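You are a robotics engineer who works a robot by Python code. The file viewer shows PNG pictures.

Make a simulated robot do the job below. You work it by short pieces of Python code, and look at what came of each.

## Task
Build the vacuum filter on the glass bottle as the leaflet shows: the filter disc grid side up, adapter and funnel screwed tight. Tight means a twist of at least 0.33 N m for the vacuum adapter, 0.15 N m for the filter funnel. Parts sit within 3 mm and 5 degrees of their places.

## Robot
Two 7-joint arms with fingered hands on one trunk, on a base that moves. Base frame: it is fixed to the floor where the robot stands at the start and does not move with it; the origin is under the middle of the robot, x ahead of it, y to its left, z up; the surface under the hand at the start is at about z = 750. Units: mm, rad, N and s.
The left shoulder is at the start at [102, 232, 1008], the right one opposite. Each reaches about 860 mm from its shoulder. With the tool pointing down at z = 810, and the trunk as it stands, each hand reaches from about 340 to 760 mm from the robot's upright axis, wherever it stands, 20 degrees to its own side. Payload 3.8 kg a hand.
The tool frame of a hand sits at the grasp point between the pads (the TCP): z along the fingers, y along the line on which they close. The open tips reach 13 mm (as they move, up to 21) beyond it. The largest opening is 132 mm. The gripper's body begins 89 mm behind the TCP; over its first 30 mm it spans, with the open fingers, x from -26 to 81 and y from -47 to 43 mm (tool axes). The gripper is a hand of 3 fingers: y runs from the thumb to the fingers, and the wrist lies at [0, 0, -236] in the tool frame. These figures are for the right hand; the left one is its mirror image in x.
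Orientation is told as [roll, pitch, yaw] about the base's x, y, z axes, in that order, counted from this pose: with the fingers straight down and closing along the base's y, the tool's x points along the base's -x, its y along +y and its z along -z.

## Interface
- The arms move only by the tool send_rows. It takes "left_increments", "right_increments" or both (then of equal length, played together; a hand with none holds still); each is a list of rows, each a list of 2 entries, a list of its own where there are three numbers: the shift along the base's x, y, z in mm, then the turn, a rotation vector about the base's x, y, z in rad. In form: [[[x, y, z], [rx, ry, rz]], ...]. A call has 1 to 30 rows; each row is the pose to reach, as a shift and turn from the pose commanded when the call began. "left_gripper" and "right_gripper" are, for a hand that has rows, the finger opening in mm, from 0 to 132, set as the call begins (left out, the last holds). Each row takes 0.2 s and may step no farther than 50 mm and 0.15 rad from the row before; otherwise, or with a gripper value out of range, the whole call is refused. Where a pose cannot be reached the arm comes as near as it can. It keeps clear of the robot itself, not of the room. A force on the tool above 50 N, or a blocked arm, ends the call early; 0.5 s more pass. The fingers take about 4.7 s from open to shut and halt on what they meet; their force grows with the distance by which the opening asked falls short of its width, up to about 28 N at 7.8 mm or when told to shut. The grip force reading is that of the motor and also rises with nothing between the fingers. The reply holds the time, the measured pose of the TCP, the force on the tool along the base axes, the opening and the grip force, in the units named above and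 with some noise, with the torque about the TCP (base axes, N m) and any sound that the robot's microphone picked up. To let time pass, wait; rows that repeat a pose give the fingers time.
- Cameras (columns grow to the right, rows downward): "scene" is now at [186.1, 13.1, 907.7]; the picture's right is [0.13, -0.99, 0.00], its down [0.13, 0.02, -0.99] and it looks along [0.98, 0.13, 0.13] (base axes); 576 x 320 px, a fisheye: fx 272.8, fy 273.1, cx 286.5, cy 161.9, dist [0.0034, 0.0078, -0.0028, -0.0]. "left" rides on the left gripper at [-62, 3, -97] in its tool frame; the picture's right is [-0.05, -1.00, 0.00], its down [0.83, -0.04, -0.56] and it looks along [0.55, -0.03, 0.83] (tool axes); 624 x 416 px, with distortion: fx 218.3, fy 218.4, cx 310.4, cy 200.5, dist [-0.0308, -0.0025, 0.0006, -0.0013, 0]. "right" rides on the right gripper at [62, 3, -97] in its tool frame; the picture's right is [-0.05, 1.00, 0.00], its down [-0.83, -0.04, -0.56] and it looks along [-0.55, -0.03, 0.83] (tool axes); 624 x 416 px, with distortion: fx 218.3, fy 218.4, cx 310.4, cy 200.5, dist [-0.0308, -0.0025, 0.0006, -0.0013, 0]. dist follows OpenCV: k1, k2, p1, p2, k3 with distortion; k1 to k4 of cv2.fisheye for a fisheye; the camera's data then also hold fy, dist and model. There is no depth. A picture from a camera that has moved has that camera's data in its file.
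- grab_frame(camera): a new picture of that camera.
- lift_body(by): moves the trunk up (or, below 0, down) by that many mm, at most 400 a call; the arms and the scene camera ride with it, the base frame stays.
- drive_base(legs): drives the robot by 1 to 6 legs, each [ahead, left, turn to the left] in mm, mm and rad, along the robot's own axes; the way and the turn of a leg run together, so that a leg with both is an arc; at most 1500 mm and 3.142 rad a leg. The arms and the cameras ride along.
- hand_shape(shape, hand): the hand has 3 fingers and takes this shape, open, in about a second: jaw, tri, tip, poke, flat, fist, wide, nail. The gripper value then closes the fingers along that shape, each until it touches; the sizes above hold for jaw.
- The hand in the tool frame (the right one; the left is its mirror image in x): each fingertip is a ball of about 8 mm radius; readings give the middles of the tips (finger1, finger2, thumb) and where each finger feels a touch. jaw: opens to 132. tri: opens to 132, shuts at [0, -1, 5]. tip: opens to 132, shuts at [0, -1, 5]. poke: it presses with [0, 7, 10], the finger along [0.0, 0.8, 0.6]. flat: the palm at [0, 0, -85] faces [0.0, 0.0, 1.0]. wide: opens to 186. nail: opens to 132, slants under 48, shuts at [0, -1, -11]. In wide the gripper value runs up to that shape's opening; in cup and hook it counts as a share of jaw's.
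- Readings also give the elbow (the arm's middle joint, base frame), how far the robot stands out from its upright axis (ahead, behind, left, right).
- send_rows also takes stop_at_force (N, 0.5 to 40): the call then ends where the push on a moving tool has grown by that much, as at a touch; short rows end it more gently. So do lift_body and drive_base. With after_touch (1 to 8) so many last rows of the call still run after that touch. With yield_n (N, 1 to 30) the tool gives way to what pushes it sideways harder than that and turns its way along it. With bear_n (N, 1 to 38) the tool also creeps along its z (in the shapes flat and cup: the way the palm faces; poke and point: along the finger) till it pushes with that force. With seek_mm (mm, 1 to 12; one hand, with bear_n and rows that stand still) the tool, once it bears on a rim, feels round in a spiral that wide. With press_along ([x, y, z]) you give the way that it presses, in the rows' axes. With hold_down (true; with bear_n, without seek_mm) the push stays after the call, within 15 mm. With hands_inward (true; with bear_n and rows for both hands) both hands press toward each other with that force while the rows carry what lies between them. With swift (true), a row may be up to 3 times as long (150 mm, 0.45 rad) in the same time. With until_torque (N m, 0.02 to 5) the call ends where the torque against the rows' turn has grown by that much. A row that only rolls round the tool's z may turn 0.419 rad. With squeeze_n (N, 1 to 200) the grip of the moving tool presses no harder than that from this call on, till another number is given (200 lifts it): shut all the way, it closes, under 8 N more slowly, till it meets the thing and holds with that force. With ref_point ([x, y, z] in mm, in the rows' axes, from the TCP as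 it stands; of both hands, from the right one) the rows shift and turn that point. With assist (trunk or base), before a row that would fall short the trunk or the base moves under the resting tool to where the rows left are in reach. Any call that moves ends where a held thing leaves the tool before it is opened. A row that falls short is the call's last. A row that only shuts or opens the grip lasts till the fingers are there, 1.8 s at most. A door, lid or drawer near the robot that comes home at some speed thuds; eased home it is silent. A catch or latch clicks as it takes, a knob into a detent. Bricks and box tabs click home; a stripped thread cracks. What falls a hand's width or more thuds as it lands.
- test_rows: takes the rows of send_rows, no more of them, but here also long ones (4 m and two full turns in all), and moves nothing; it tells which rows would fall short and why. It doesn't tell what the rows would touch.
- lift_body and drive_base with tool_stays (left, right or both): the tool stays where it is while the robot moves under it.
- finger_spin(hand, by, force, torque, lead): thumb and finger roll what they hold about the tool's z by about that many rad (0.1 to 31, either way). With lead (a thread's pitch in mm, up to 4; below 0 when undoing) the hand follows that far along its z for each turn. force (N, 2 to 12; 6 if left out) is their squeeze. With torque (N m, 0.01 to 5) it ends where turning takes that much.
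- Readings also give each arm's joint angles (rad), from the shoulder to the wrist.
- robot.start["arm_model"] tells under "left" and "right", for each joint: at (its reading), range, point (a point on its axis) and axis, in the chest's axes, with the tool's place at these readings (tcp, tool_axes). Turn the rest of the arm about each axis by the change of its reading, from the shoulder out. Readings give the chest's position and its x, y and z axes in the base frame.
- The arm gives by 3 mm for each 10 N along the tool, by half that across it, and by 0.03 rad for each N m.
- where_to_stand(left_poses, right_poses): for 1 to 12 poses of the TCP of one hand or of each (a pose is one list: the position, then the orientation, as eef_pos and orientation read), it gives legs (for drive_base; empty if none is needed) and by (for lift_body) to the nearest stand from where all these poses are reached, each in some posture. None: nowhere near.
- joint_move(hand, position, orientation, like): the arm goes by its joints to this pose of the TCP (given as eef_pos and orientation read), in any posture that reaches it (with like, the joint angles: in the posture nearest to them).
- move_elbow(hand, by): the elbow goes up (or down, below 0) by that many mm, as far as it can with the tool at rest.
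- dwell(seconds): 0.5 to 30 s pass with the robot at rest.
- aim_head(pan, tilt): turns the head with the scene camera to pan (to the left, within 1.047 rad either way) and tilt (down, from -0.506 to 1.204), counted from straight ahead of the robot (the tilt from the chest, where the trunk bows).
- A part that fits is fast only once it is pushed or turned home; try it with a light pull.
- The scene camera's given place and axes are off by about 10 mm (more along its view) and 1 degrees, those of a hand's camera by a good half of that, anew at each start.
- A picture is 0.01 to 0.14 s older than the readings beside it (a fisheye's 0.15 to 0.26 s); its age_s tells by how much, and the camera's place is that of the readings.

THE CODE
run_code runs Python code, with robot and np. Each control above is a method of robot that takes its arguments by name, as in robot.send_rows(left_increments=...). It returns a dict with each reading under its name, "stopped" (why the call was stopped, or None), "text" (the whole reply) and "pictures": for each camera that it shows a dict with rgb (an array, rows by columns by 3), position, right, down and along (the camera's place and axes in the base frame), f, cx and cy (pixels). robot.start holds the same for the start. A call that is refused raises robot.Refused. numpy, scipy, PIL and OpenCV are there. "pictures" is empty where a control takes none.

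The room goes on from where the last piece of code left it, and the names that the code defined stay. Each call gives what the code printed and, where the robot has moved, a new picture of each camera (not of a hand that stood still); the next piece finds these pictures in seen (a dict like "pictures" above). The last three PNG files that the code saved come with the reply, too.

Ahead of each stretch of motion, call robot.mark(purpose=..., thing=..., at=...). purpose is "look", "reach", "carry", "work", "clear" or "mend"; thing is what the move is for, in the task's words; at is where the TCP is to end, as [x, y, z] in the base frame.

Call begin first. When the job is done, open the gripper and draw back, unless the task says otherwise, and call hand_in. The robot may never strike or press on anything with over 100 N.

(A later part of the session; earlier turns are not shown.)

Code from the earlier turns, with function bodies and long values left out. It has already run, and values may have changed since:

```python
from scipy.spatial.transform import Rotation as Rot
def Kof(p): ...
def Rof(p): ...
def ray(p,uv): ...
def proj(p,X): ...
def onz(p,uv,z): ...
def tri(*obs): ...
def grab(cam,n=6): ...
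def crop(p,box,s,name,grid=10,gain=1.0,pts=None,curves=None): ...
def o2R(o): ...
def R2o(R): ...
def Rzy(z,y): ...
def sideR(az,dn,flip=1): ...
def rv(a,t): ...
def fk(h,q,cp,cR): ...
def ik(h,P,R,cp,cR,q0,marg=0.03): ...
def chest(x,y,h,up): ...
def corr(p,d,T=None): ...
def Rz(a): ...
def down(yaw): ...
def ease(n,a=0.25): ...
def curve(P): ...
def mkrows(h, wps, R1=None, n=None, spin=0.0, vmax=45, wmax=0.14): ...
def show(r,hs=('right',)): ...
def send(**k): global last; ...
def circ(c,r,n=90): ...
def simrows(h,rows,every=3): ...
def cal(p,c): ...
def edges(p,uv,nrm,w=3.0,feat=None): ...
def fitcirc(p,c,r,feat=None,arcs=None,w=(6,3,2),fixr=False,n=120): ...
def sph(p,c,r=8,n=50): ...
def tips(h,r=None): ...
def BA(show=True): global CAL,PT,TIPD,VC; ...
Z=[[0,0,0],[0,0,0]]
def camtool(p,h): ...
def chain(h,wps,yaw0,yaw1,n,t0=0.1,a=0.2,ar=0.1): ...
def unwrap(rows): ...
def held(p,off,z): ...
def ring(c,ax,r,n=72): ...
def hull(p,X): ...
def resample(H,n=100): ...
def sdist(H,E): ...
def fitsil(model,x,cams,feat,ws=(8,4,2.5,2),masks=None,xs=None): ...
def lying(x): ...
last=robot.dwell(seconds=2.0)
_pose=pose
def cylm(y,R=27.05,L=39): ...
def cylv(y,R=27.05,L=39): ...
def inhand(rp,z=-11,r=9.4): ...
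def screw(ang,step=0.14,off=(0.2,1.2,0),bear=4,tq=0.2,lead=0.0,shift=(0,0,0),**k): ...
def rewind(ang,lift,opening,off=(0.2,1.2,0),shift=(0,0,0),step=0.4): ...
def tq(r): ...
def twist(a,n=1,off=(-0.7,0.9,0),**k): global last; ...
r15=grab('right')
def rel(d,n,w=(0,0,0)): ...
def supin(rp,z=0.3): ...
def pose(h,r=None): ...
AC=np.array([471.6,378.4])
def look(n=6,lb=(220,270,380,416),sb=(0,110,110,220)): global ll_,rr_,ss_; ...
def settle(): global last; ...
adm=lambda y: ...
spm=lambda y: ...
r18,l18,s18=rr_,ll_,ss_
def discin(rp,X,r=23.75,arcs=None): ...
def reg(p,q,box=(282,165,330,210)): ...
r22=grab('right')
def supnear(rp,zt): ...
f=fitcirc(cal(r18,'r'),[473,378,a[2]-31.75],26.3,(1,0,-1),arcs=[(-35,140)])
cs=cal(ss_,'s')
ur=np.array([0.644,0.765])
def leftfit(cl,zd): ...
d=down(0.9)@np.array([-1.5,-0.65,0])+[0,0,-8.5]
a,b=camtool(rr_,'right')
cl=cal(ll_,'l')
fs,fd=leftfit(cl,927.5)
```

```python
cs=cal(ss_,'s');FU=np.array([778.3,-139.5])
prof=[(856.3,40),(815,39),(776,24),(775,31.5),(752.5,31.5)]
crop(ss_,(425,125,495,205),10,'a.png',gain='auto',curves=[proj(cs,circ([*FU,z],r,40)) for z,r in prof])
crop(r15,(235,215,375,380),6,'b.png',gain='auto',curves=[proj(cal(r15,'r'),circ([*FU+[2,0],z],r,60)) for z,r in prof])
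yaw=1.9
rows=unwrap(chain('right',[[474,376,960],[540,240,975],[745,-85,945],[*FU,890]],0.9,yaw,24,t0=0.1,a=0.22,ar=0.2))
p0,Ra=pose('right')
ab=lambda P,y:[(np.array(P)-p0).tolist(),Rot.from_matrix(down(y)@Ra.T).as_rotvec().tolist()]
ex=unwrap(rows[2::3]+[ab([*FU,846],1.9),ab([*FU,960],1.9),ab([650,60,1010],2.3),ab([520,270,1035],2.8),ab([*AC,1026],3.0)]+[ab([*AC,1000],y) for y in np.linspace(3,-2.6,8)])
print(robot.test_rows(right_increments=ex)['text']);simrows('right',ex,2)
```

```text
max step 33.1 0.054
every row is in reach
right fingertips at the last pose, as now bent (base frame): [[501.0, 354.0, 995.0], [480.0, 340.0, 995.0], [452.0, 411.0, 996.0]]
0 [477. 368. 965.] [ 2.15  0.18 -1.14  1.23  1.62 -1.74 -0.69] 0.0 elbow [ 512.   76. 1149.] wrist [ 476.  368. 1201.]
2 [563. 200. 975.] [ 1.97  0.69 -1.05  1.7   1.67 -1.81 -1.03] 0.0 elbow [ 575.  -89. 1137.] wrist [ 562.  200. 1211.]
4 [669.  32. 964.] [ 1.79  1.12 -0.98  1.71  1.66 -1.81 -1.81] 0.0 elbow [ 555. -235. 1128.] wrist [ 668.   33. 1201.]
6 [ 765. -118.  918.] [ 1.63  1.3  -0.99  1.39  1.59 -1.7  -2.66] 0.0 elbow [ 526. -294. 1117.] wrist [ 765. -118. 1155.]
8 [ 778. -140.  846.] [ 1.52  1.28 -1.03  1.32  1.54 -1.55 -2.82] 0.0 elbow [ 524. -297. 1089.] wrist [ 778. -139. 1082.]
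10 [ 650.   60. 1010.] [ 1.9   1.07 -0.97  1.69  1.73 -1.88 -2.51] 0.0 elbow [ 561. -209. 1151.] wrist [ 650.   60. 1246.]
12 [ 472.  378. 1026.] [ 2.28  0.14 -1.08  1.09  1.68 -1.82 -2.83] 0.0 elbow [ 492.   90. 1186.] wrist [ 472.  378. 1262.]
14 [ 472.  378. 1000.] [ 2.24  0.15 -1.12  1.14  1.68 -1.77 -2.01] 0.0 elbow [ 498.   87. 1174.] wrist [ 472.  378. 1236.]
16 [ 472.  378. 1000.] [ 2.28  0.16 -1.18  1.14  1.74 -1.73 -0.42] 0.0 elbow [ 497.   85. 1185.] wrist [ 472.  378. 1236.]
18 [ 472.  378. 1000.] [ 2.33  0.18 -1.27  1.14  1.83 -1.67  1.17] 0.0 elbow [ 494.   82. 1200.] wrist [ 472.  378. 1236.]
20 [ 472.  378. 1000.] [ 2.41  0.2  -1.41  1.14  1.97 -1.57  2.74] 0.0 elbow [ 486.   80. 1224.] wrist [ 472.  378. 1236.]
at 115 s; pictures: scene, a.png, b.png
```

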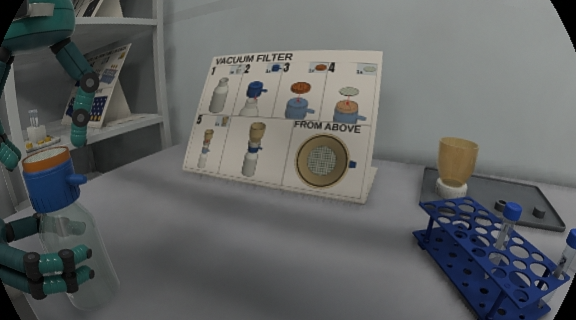

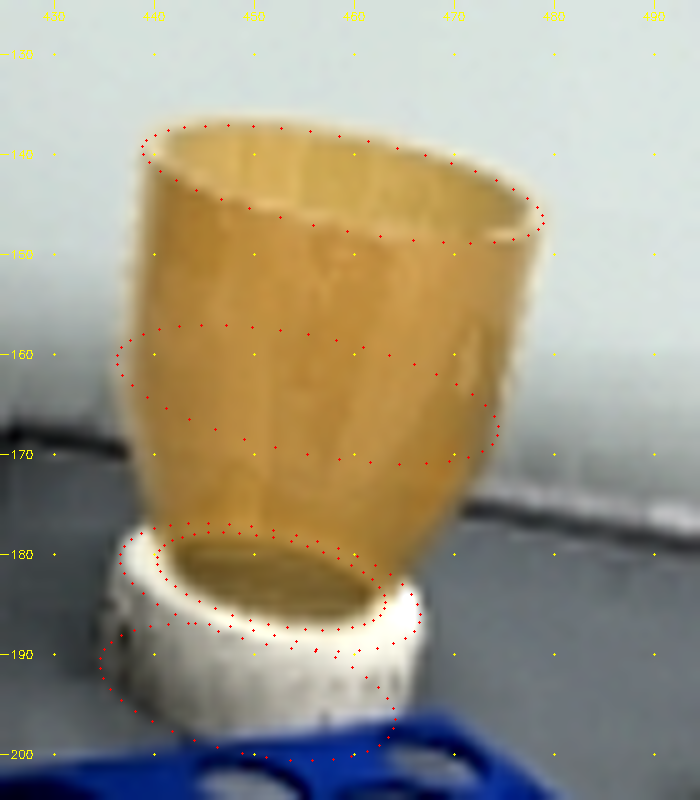

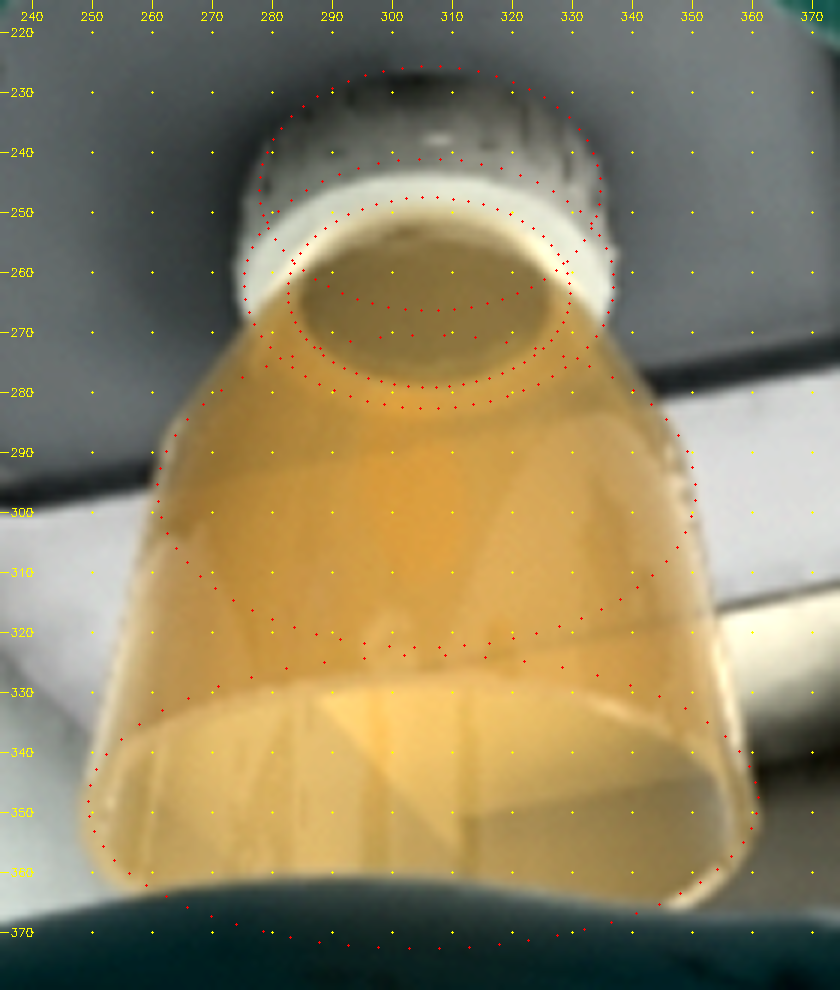

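```python
robot.mark(purpose="reach",thing="filter funnel",at=[*FU,846])
send(right_increments=rows,right_gripper=96)
r24=grab('right');c=cal(r24,'r');a,b=camtool(r24,'right')
ft=fitcirc(c,[*FU,857],40,(1,0,-1),w=(8,4,2.5));print(ft,a,b.T@(ft[0]-a))
fi=fitcirc(c,[*FU,777],22,(-1,-1,-1),w=(5,3,2));print(fi,b.T@(fi[0]-a))
crop(r24,(200,80,410,260),5,'a.png',gain='auto',curves=[proj(c,circ(f[0],f[1],60)) for f in(ft,fi)])
```

```text
t 119.6 stopped: None
  right [778.2, -140.0, 890.2] [0.002, 0.004, 1.902] F [-0.3, 0.0, -0.5] T [-0.01, -0.02, 0.02] gap 95.0 grip 0.2 
    tips [[12.4, 55.7, 6.1], [-11.7, 55.9, 6.4], [0.7, -57.1, 4.2]] q [1.632, 1.318, -1.079, 1.323, 1.602, -1.614, -2.822]
  | left_touch: [[-12.2, 32.8, 4.0], [10.9, 30.0, 4.0], [0.3, -35.8, 1.1]]
  | right joints allow a turn about the tool's z of: [5.76, -0.175]
(array([ 779.88670902, -137.88939732,  857.        ]), np.float64(40.37570299721705), 0.13911940875764614) [ 779.41040232 -140.47615105  890.15518464] [-2.29455563 -1.34867595 33.15392612]
(array([ 780.10773273, -138.01983289,  777.        ]), np.float64(20.74961177657516), 0.15617044748719597) [ -2.11085557  -1.64581823 113.15597936]
at 120 s; pictures: scene, right, a.png
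```

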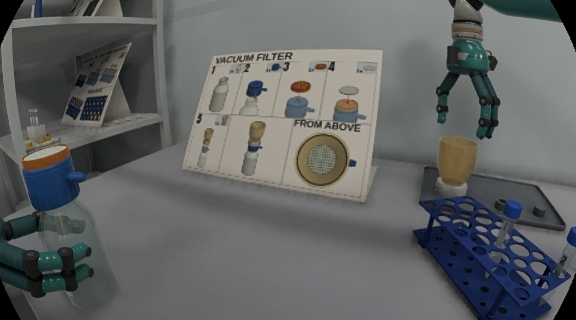

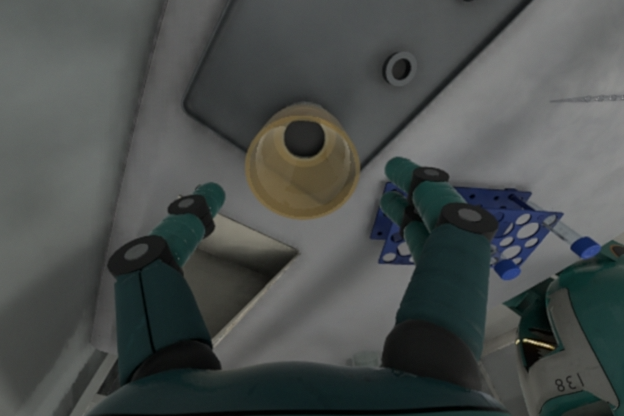

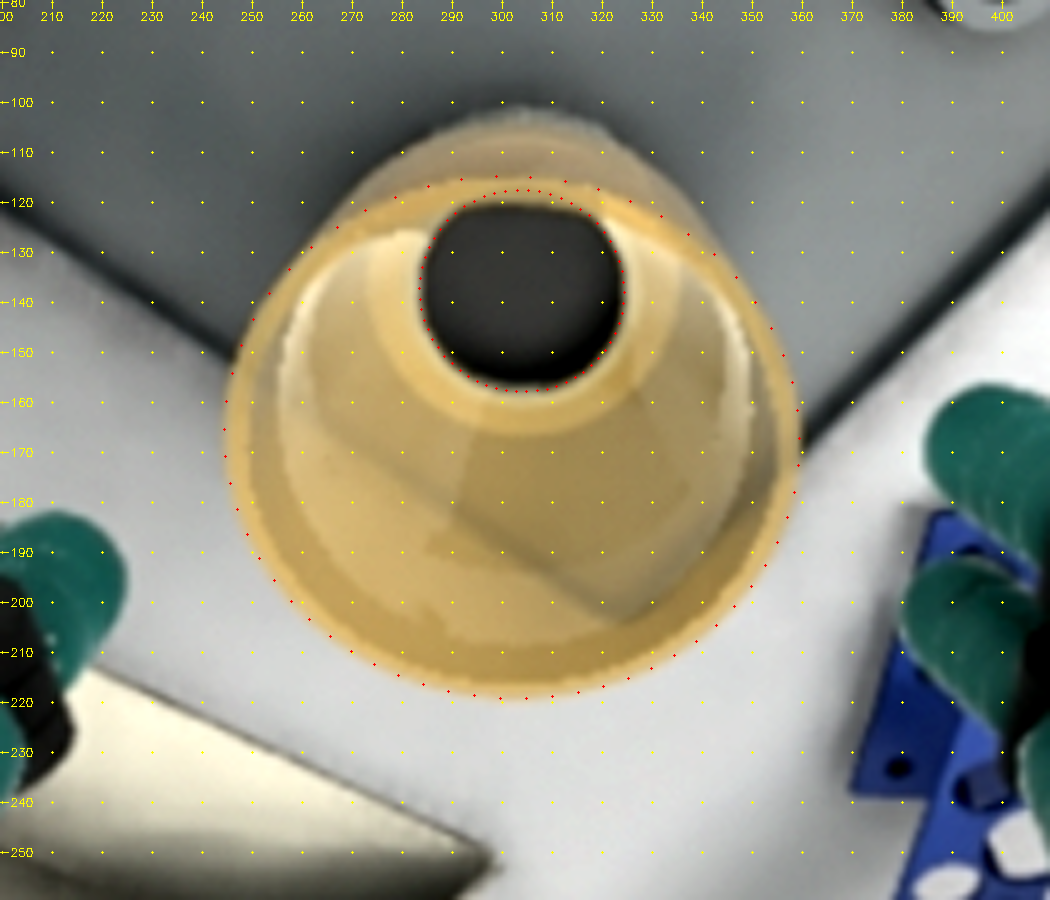

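```python
def funin(rp,zt=-9.8):
    c=cal(rp,'r');a,b=camtool(rp,'right');az=np.degrees(R2o(b)[2])
    ft=fitcirc(c,a+b@[0,0.8,zt],40.3,(1,0,-1),w=(6,4,2.5),arcs=[(az-100,az+100)])
    fi=fitcirc(c,a+b@[0,0.8,zt+80],20.7,(-1,0,1),w=(5,3,2),arcs=[(az-100,az+100)])
    return (b.T@(ft[0]-a)).round(2),round(ft[1],2),(b.T@(fi[0]-a)).round(2),round(fi[1],2)
send(right_increments=rel(b@np.array([-2.0,-2.2,0])+[0,0,-43],5,w=(-0.002,-0.004,0)))
r25=grab('right',3);print(funin(r25))
send(right_increments=[Z],right_gripper=0,squeeze_n=8)
if last['right_grip_force']<5: send(right_increments=[Z]*3)
r26=grab('right');print(funin(r26))
crop(r26,(190,90,420,290),5,'a.png',gain='auto')
```

```text
t 120.9 stopped: None
  right [779.8, -136.2, 846.5] [0.002, 0.004, 1.902] F [-0.4, 0.1, 0.6] T [0.01, -0.02, -0.01] gap 95.0 grip 0.0 
    tips [[12.4, 55.7, 6.1], [-11.7, 55.9, 6.4], [0.7, -57.1, 4.2]] q [1.581, 1.292, -1.122, 1.318, 1.588, -1.52, -2.817]
  | left_touch: [[-12.2, 33.9, 4.3], [10.9, 31.3, 4.1], [-0.7, -35.4, 1.6]]
  | right joints allow a turn about the tool's z of: [5.76, -0.175]
(array([ 1.17,  0.84, -9.8 ]), np.float64(40.27), array([ 1.39,  0.59, 70.21]), np.float64(21.01))
t 122.8 stopped: None
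  right [779.8, -136.4, 846.3] [0.002, 0.004, 1.902] F [0.3, 0.2, -1.5] T [0.0, 0.02, -0.02] gap 71.2 grip 7.4 
    tips [[12.1, 43.2, 5.1], [-11.5, 42.0, 4.8], [0.1, -47.0, 4.7]] q [1.58, 1.292, -1.122, 1.318, 1.588, -1.52, -2.817]
  | left_mean force: [-0.1, 0.11, -0.2]
  | left_touch: [[-12.5, 33.2, 3.6], [10.2, 31.2, 2.7], [0.5, -35.0, 1.2]]
  | right_mean force: [-0.11, -0.04, 0.06]
  | right_touch: [[10.0, 36.8, 5.0], [-10.4, 36.2, 4.6], [1.1, -40.3, 4.0]]
  | right joints allow a turn about the tool's z of: [5.76, -0.175]
(array([ 0.8 , -0.68, -9.8 ]), np.float64(40.44), array([ 0.78, -0.64, 70.2 ]), np.float64(20.92))
at 123 s; pictures: scene, right, a.png
```

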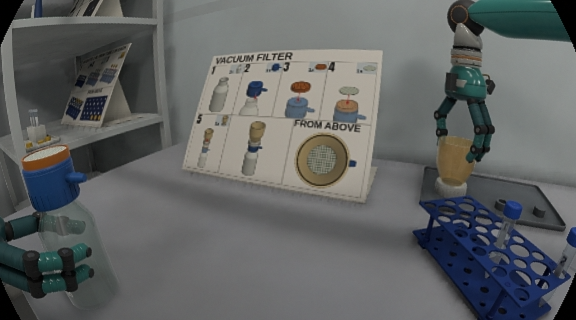

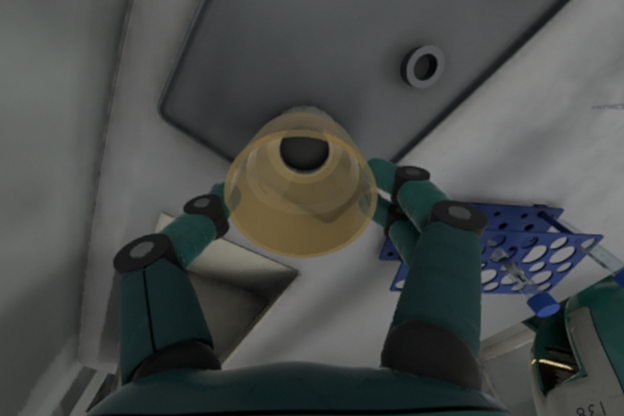

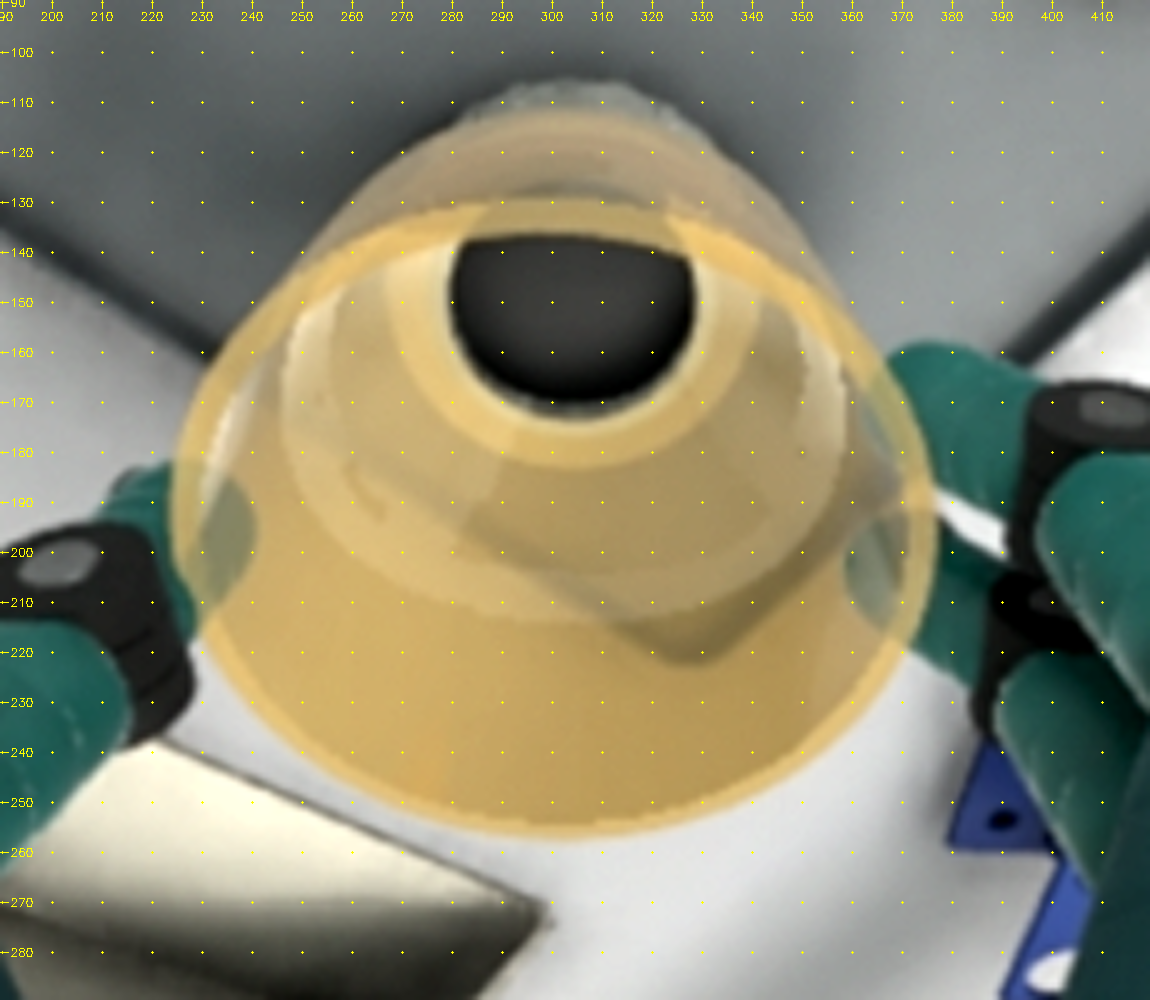

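```python
offF=np.array([0.8,-0.7,0]);yaw=3.0;AC=np.array([472.2,378.6]);T=np.r_[AC,1026]-down(yaw)@offF
robot.mark(purpose="carry",thing="filter funnel",at=[*T[:2],1003])
send(right_increments=rel([0,0,22],4))
r27=grab('right',3);h=funin(r27);print(h)
if np.linalg.norm(h[0][:2]-offF[:2])<0.8 and np.linalg.norm(h[2][:2]-offF[:2])<2:
    send(right_increments=unwrap(chain('right',[[765,-125,945],[650,60,1015],[520,285,1040],T],1.902,yaw,26,t0=0.08,a=0.28,ar=0.25)))
    settle();look(sb=(0,100,110,220));print(funin(rr_),T)
```

```text
t 124.0 stopped: None
  right [779.9, -136.8, 869.7] [0.002, 0.002, 1.902] F [-0.3, -1.0, -1.5] T [0.0, -0.01, -0.01] gap 72.1 grip 8.3 
    tips [[12.1, 43.2, 5.1], [-11.5, 42.0, 4.8], [0.1, -47.0, 4.7]] q [1.611, 1.302, -1.105, 1.316, 1.597, -1.566, -2.819]
  | left_touch: [[-12.1, 33.9, 3.7], [11.0, 30.7, 4.7], [0.1, -34.6, 1.0]]
  | right_touch: [[10.0, 37.2, 5.3], [-9.9, 36.0, 5.1], [1.6, -39.6, 3.4]]
  | right joints allow a turn about the tool's z of: [5.76, -0.175]
(array([ 0.86, -0.63, -9.8 ]), np.float64(40.32), array([ 0.95, -0.19, 70.22]), np.float64(20.99))
max step 33.7 0.057
t 129.5 stopped: None
  right [471.4, 378.4, 1024.7] [-0.003, 0.003, 2.995] F [-0.4, 1.2, -1.0] T [0.03, 0.01, 0.0] gap 71.8 grip 8.2 
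    tips [[12.1, 43.2, 5.1], [-11.5, 42.0, 4.8], [0.1, -47.0, 4.7]] q [2.334, 0.173, -1.18, 1.108, 1.784, -1.747, -2.827]
  | left_touch: [[-12.2, 33.3, 4.4], [11.6, 31.0, 4.0], [-0.4, -35.5, 1.2]]
  | right_touch: [[10.1, 37.0, 5.4], [-10.0, 35.7, 4.7], [0.7, -40.4, 4.3]]
  | right joints allow a turn about the tool's z of: [6.283, -0.175]
130.0 [471.5, 378.2, 1024.7] [-0.003, 0.003, 2.995] [-0.08, 0.1, -0.53]
camtool [ 469.2  379.4 1026.5] [-0.005  0.002  2.997]
(array([ 1.12, -0.87, -9.79]), np.float64(40.4), array([ 1.31, -0.41, 70.22]), np.float64(21.14)) [ 471.309222    378.01990126 1026.        ]
at 130 s; pictures: scene, right, a.png, b.png, c.png
```

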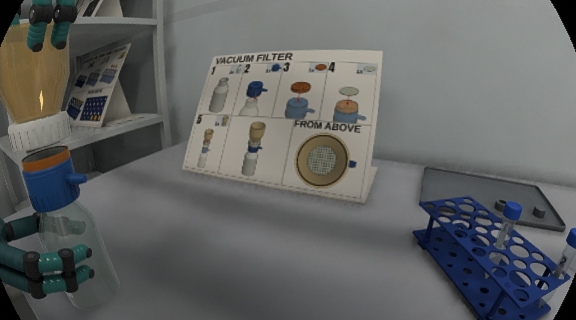

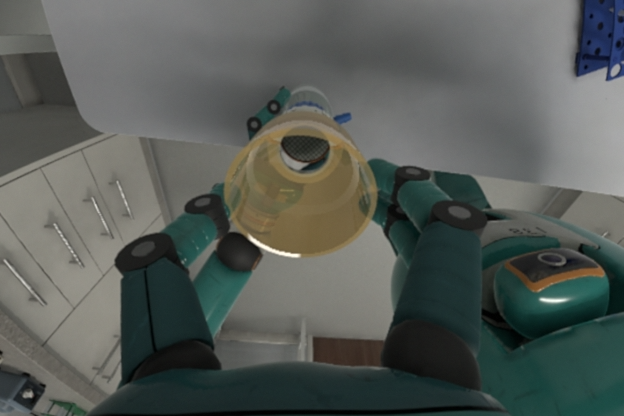

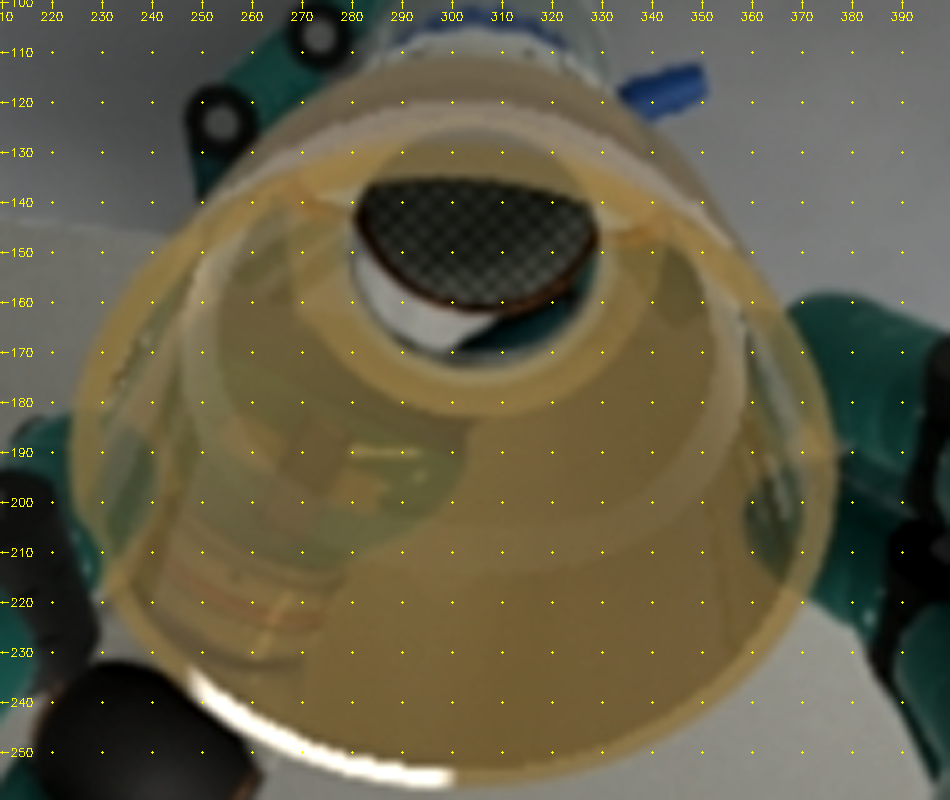

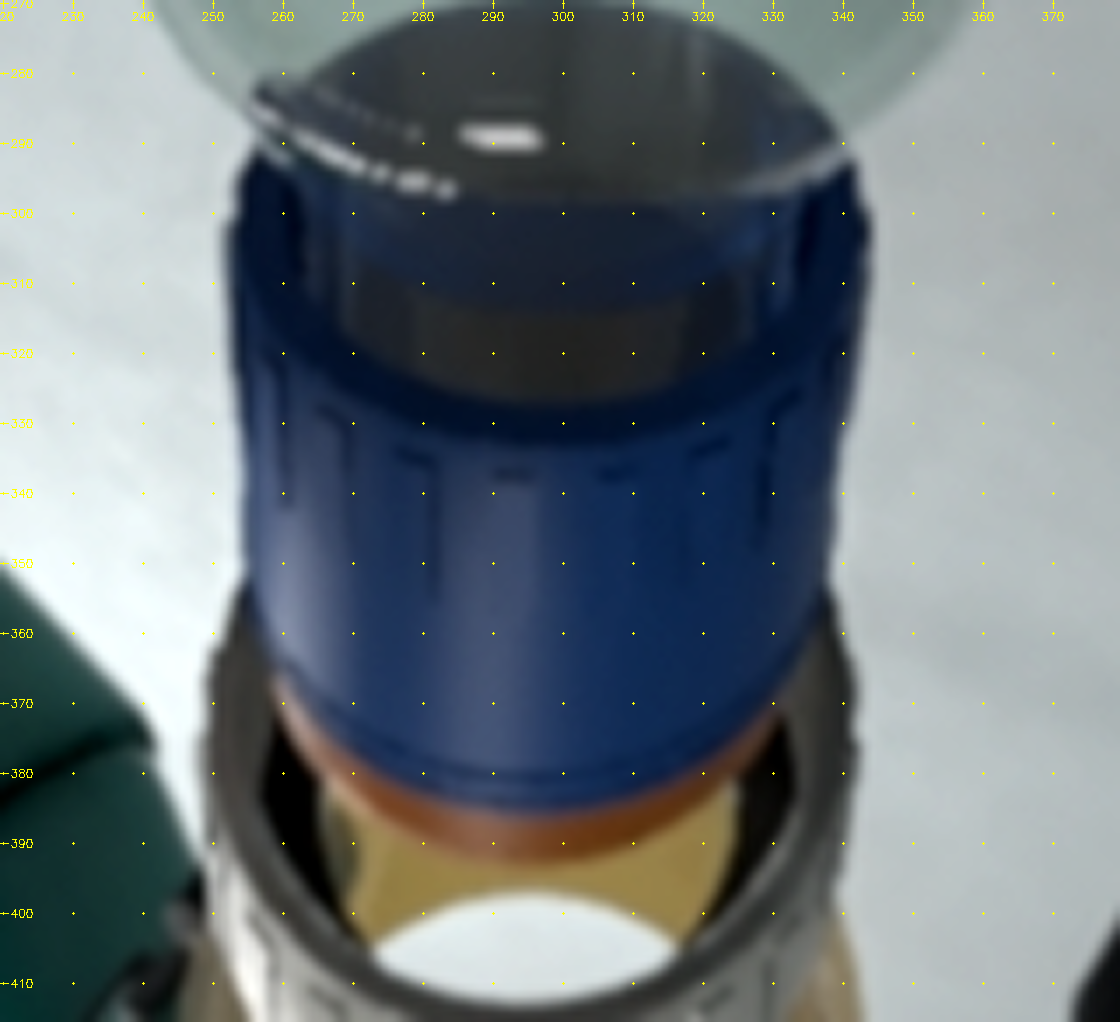

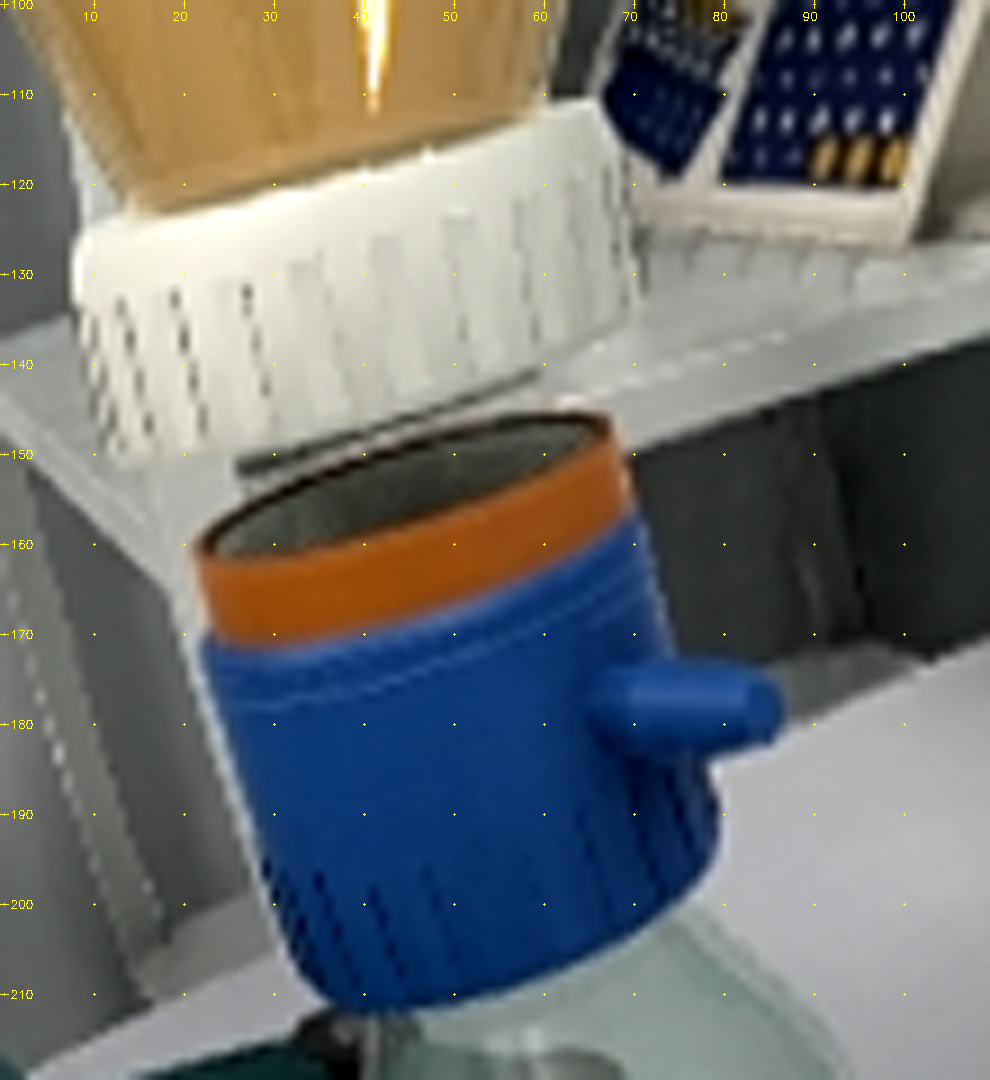

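```python
send(right_increments=[[[-0.1,0.1,-d],[0,0,0]] for d in(4,8,10,12,14,16,18,20,22,24,26,28,30)],stop_at_force=3)
look(sb=(0,100,110,220));print(funin(rr_))
```

```text
t 133.0 stopped: stopped in row 12 (right hand): the force on the tool changed by as much as was asked; the commanded pose now lies on the row's line, as far along as the tool got
  right [469.5, 379.0, 1001.2] [-0.005, 0.003, 2.995] F [-0.4, -0.6, 0.1] T [0.1, -0.01, 0.01] gap 71.9 grip 7.8 
    tips [[12.1, 43.2, 5.1], [-11.5, 42.0, 4.8], [0.1, -47.0, 4.7]] q [2.288, 0.173, -1.194, 1.154, 1.752, -1.716, -2.803]
  | left_touch: [[-12.5, 32.9, 3.9], [11.1, 31.3, 4.1], [-0.9, -35.2, 0.7]]
  | right_touch: [[8.6, 35.9, 4.9], [-10.2, 35.8, 4.9], [1.6, -40.0, 3.8]]
  | right joints allow a turn about the tool's z of: [6.283, -0.175]
  | stopped in row 12 (right hand): the force on the tool changed by as much as was asked; the commanded pose now lies on the row's line, as far along as the tool got
camtool [ 468.7  378.3 1002.3] [-0.008  0.001  2.997]
(array([ 1.06, -0.92, -9.78]), np.float64(40.51), array([ 1.32, -0.28, 70.21]), np.float64(20.99))
at 133 s; pictures: scene, right, a.png, b.png, c.png
```

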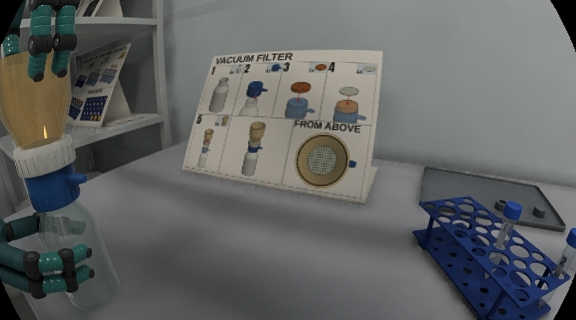

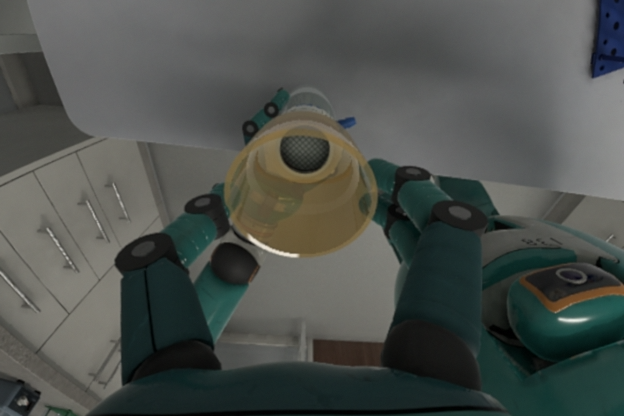

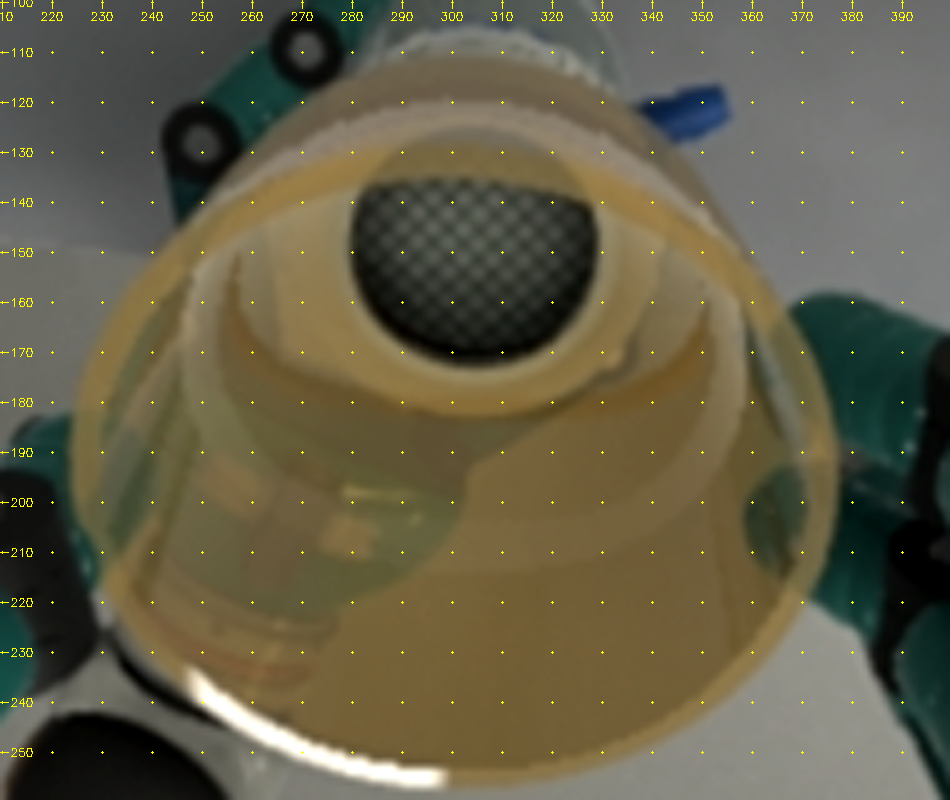

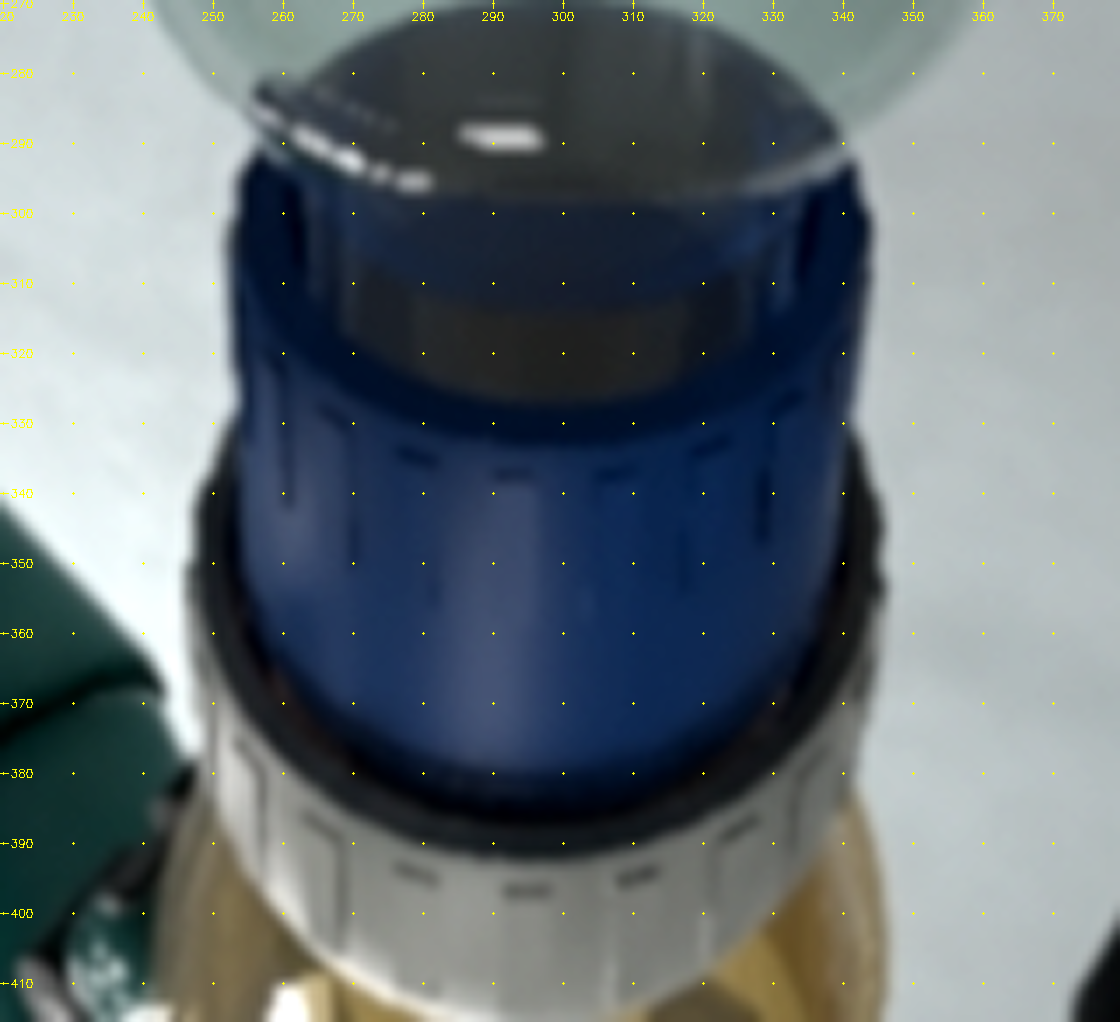

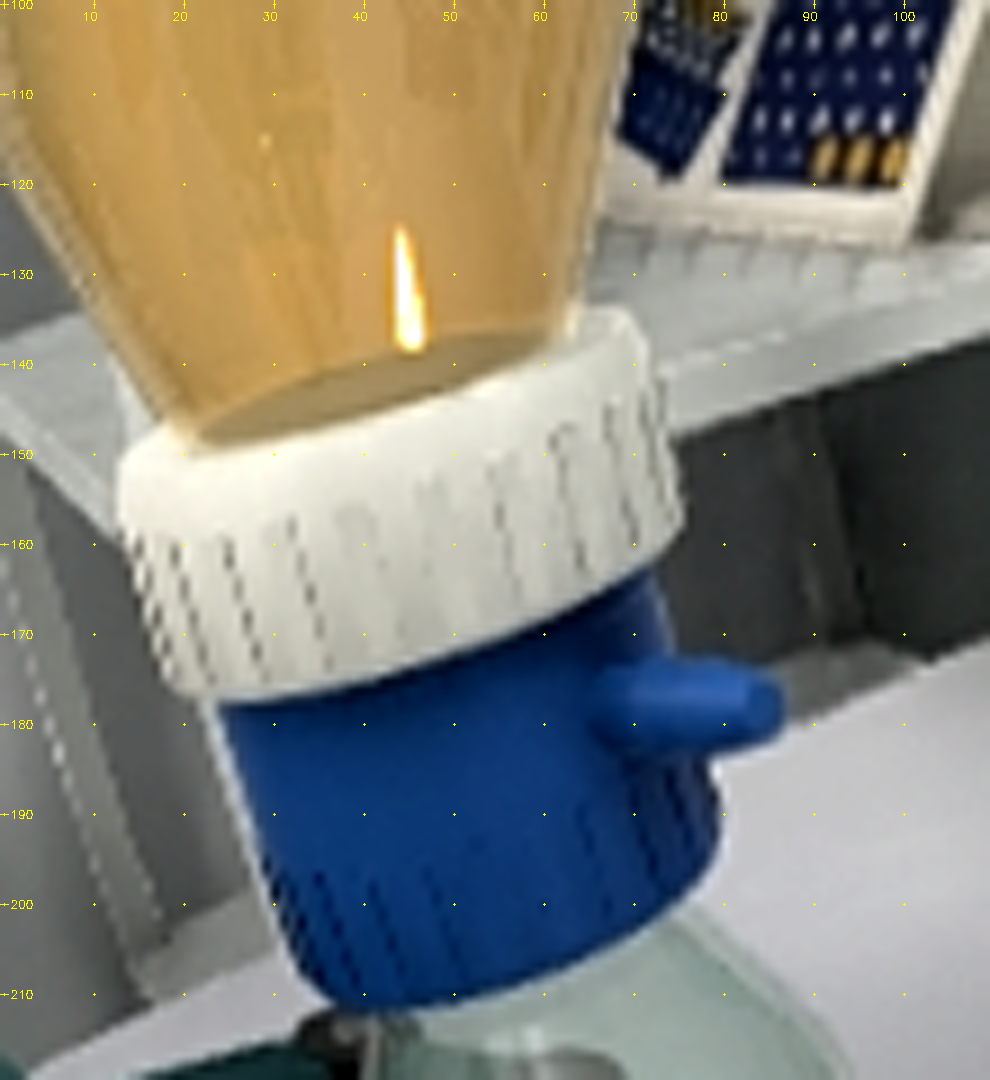

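```python
robot.mark(purpose="work",thing="filter funnel: screw it onto the adapter",at=[471,378,998])
offF=(0.8,-0.85,0)
p,R=_pose('right',last);o=R@np.array(offF);rows=[]
for i,a in enumerate(np.linspace(0,1.2,13)[1:]):
    k=min(1,(i+1)/3);rows.append([(o-Rz(-a)@o+k*np.array([0,-1.0,0])).tolist(),Rot.from_matrix(Rz(-a)@rv([1,0,0],0.011*k)).as_rotvec().tolist()])
r=send(right_increments=rows,bear_n=3,until_torque=0.13);print(r['left_wrist_force'],r['left_torque'])
look(sb=(0,100,110,220));print(funin(rr_))
```

```text
t 135.9 stopped: None
  right [469.4, 377.9, 1001.6] [-0.015, -0.001, 1.801] F [-0.4, 1.1, 1.6] T [-0.03, -0.02, 0.02] gap 71.7 grip 7.9 
    tips [[12.1, 43.2, 5.1], [-11.5, 42.0, 4.8], [0.1, -47.0, 4.7]] q [2.295, 0.175, -1.206, 1.157, 1.754, -1.709, -1.606]
  | left_touch: [[-11.6, 33.7, 3.8], [11.3, 31.8, 3.8], [-0.2, -35.1, 0.7]]
  | right_touch: [[9.5, 36.7, 5.1], [-10.4, 35.5, 4.6], [2.1, -39.9, 3.7]]
  | right joints allow a turn about the tool's z of: [4.712, -1.396]
[-0.2, -1.4, 0.2] [0.01, -0.01, 0.0]
camtool [ 471.3  378.6 1000.7] [-0.015  0.     1.8  ]
(array([ 0.9 , -1.09, -9.77]), np.float64(40.54), array([ 0.88, -0.21, 70.23]), np.float64(21.11))
at 136 s; pictures: scene, right, a.png, b.png, c.png
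```

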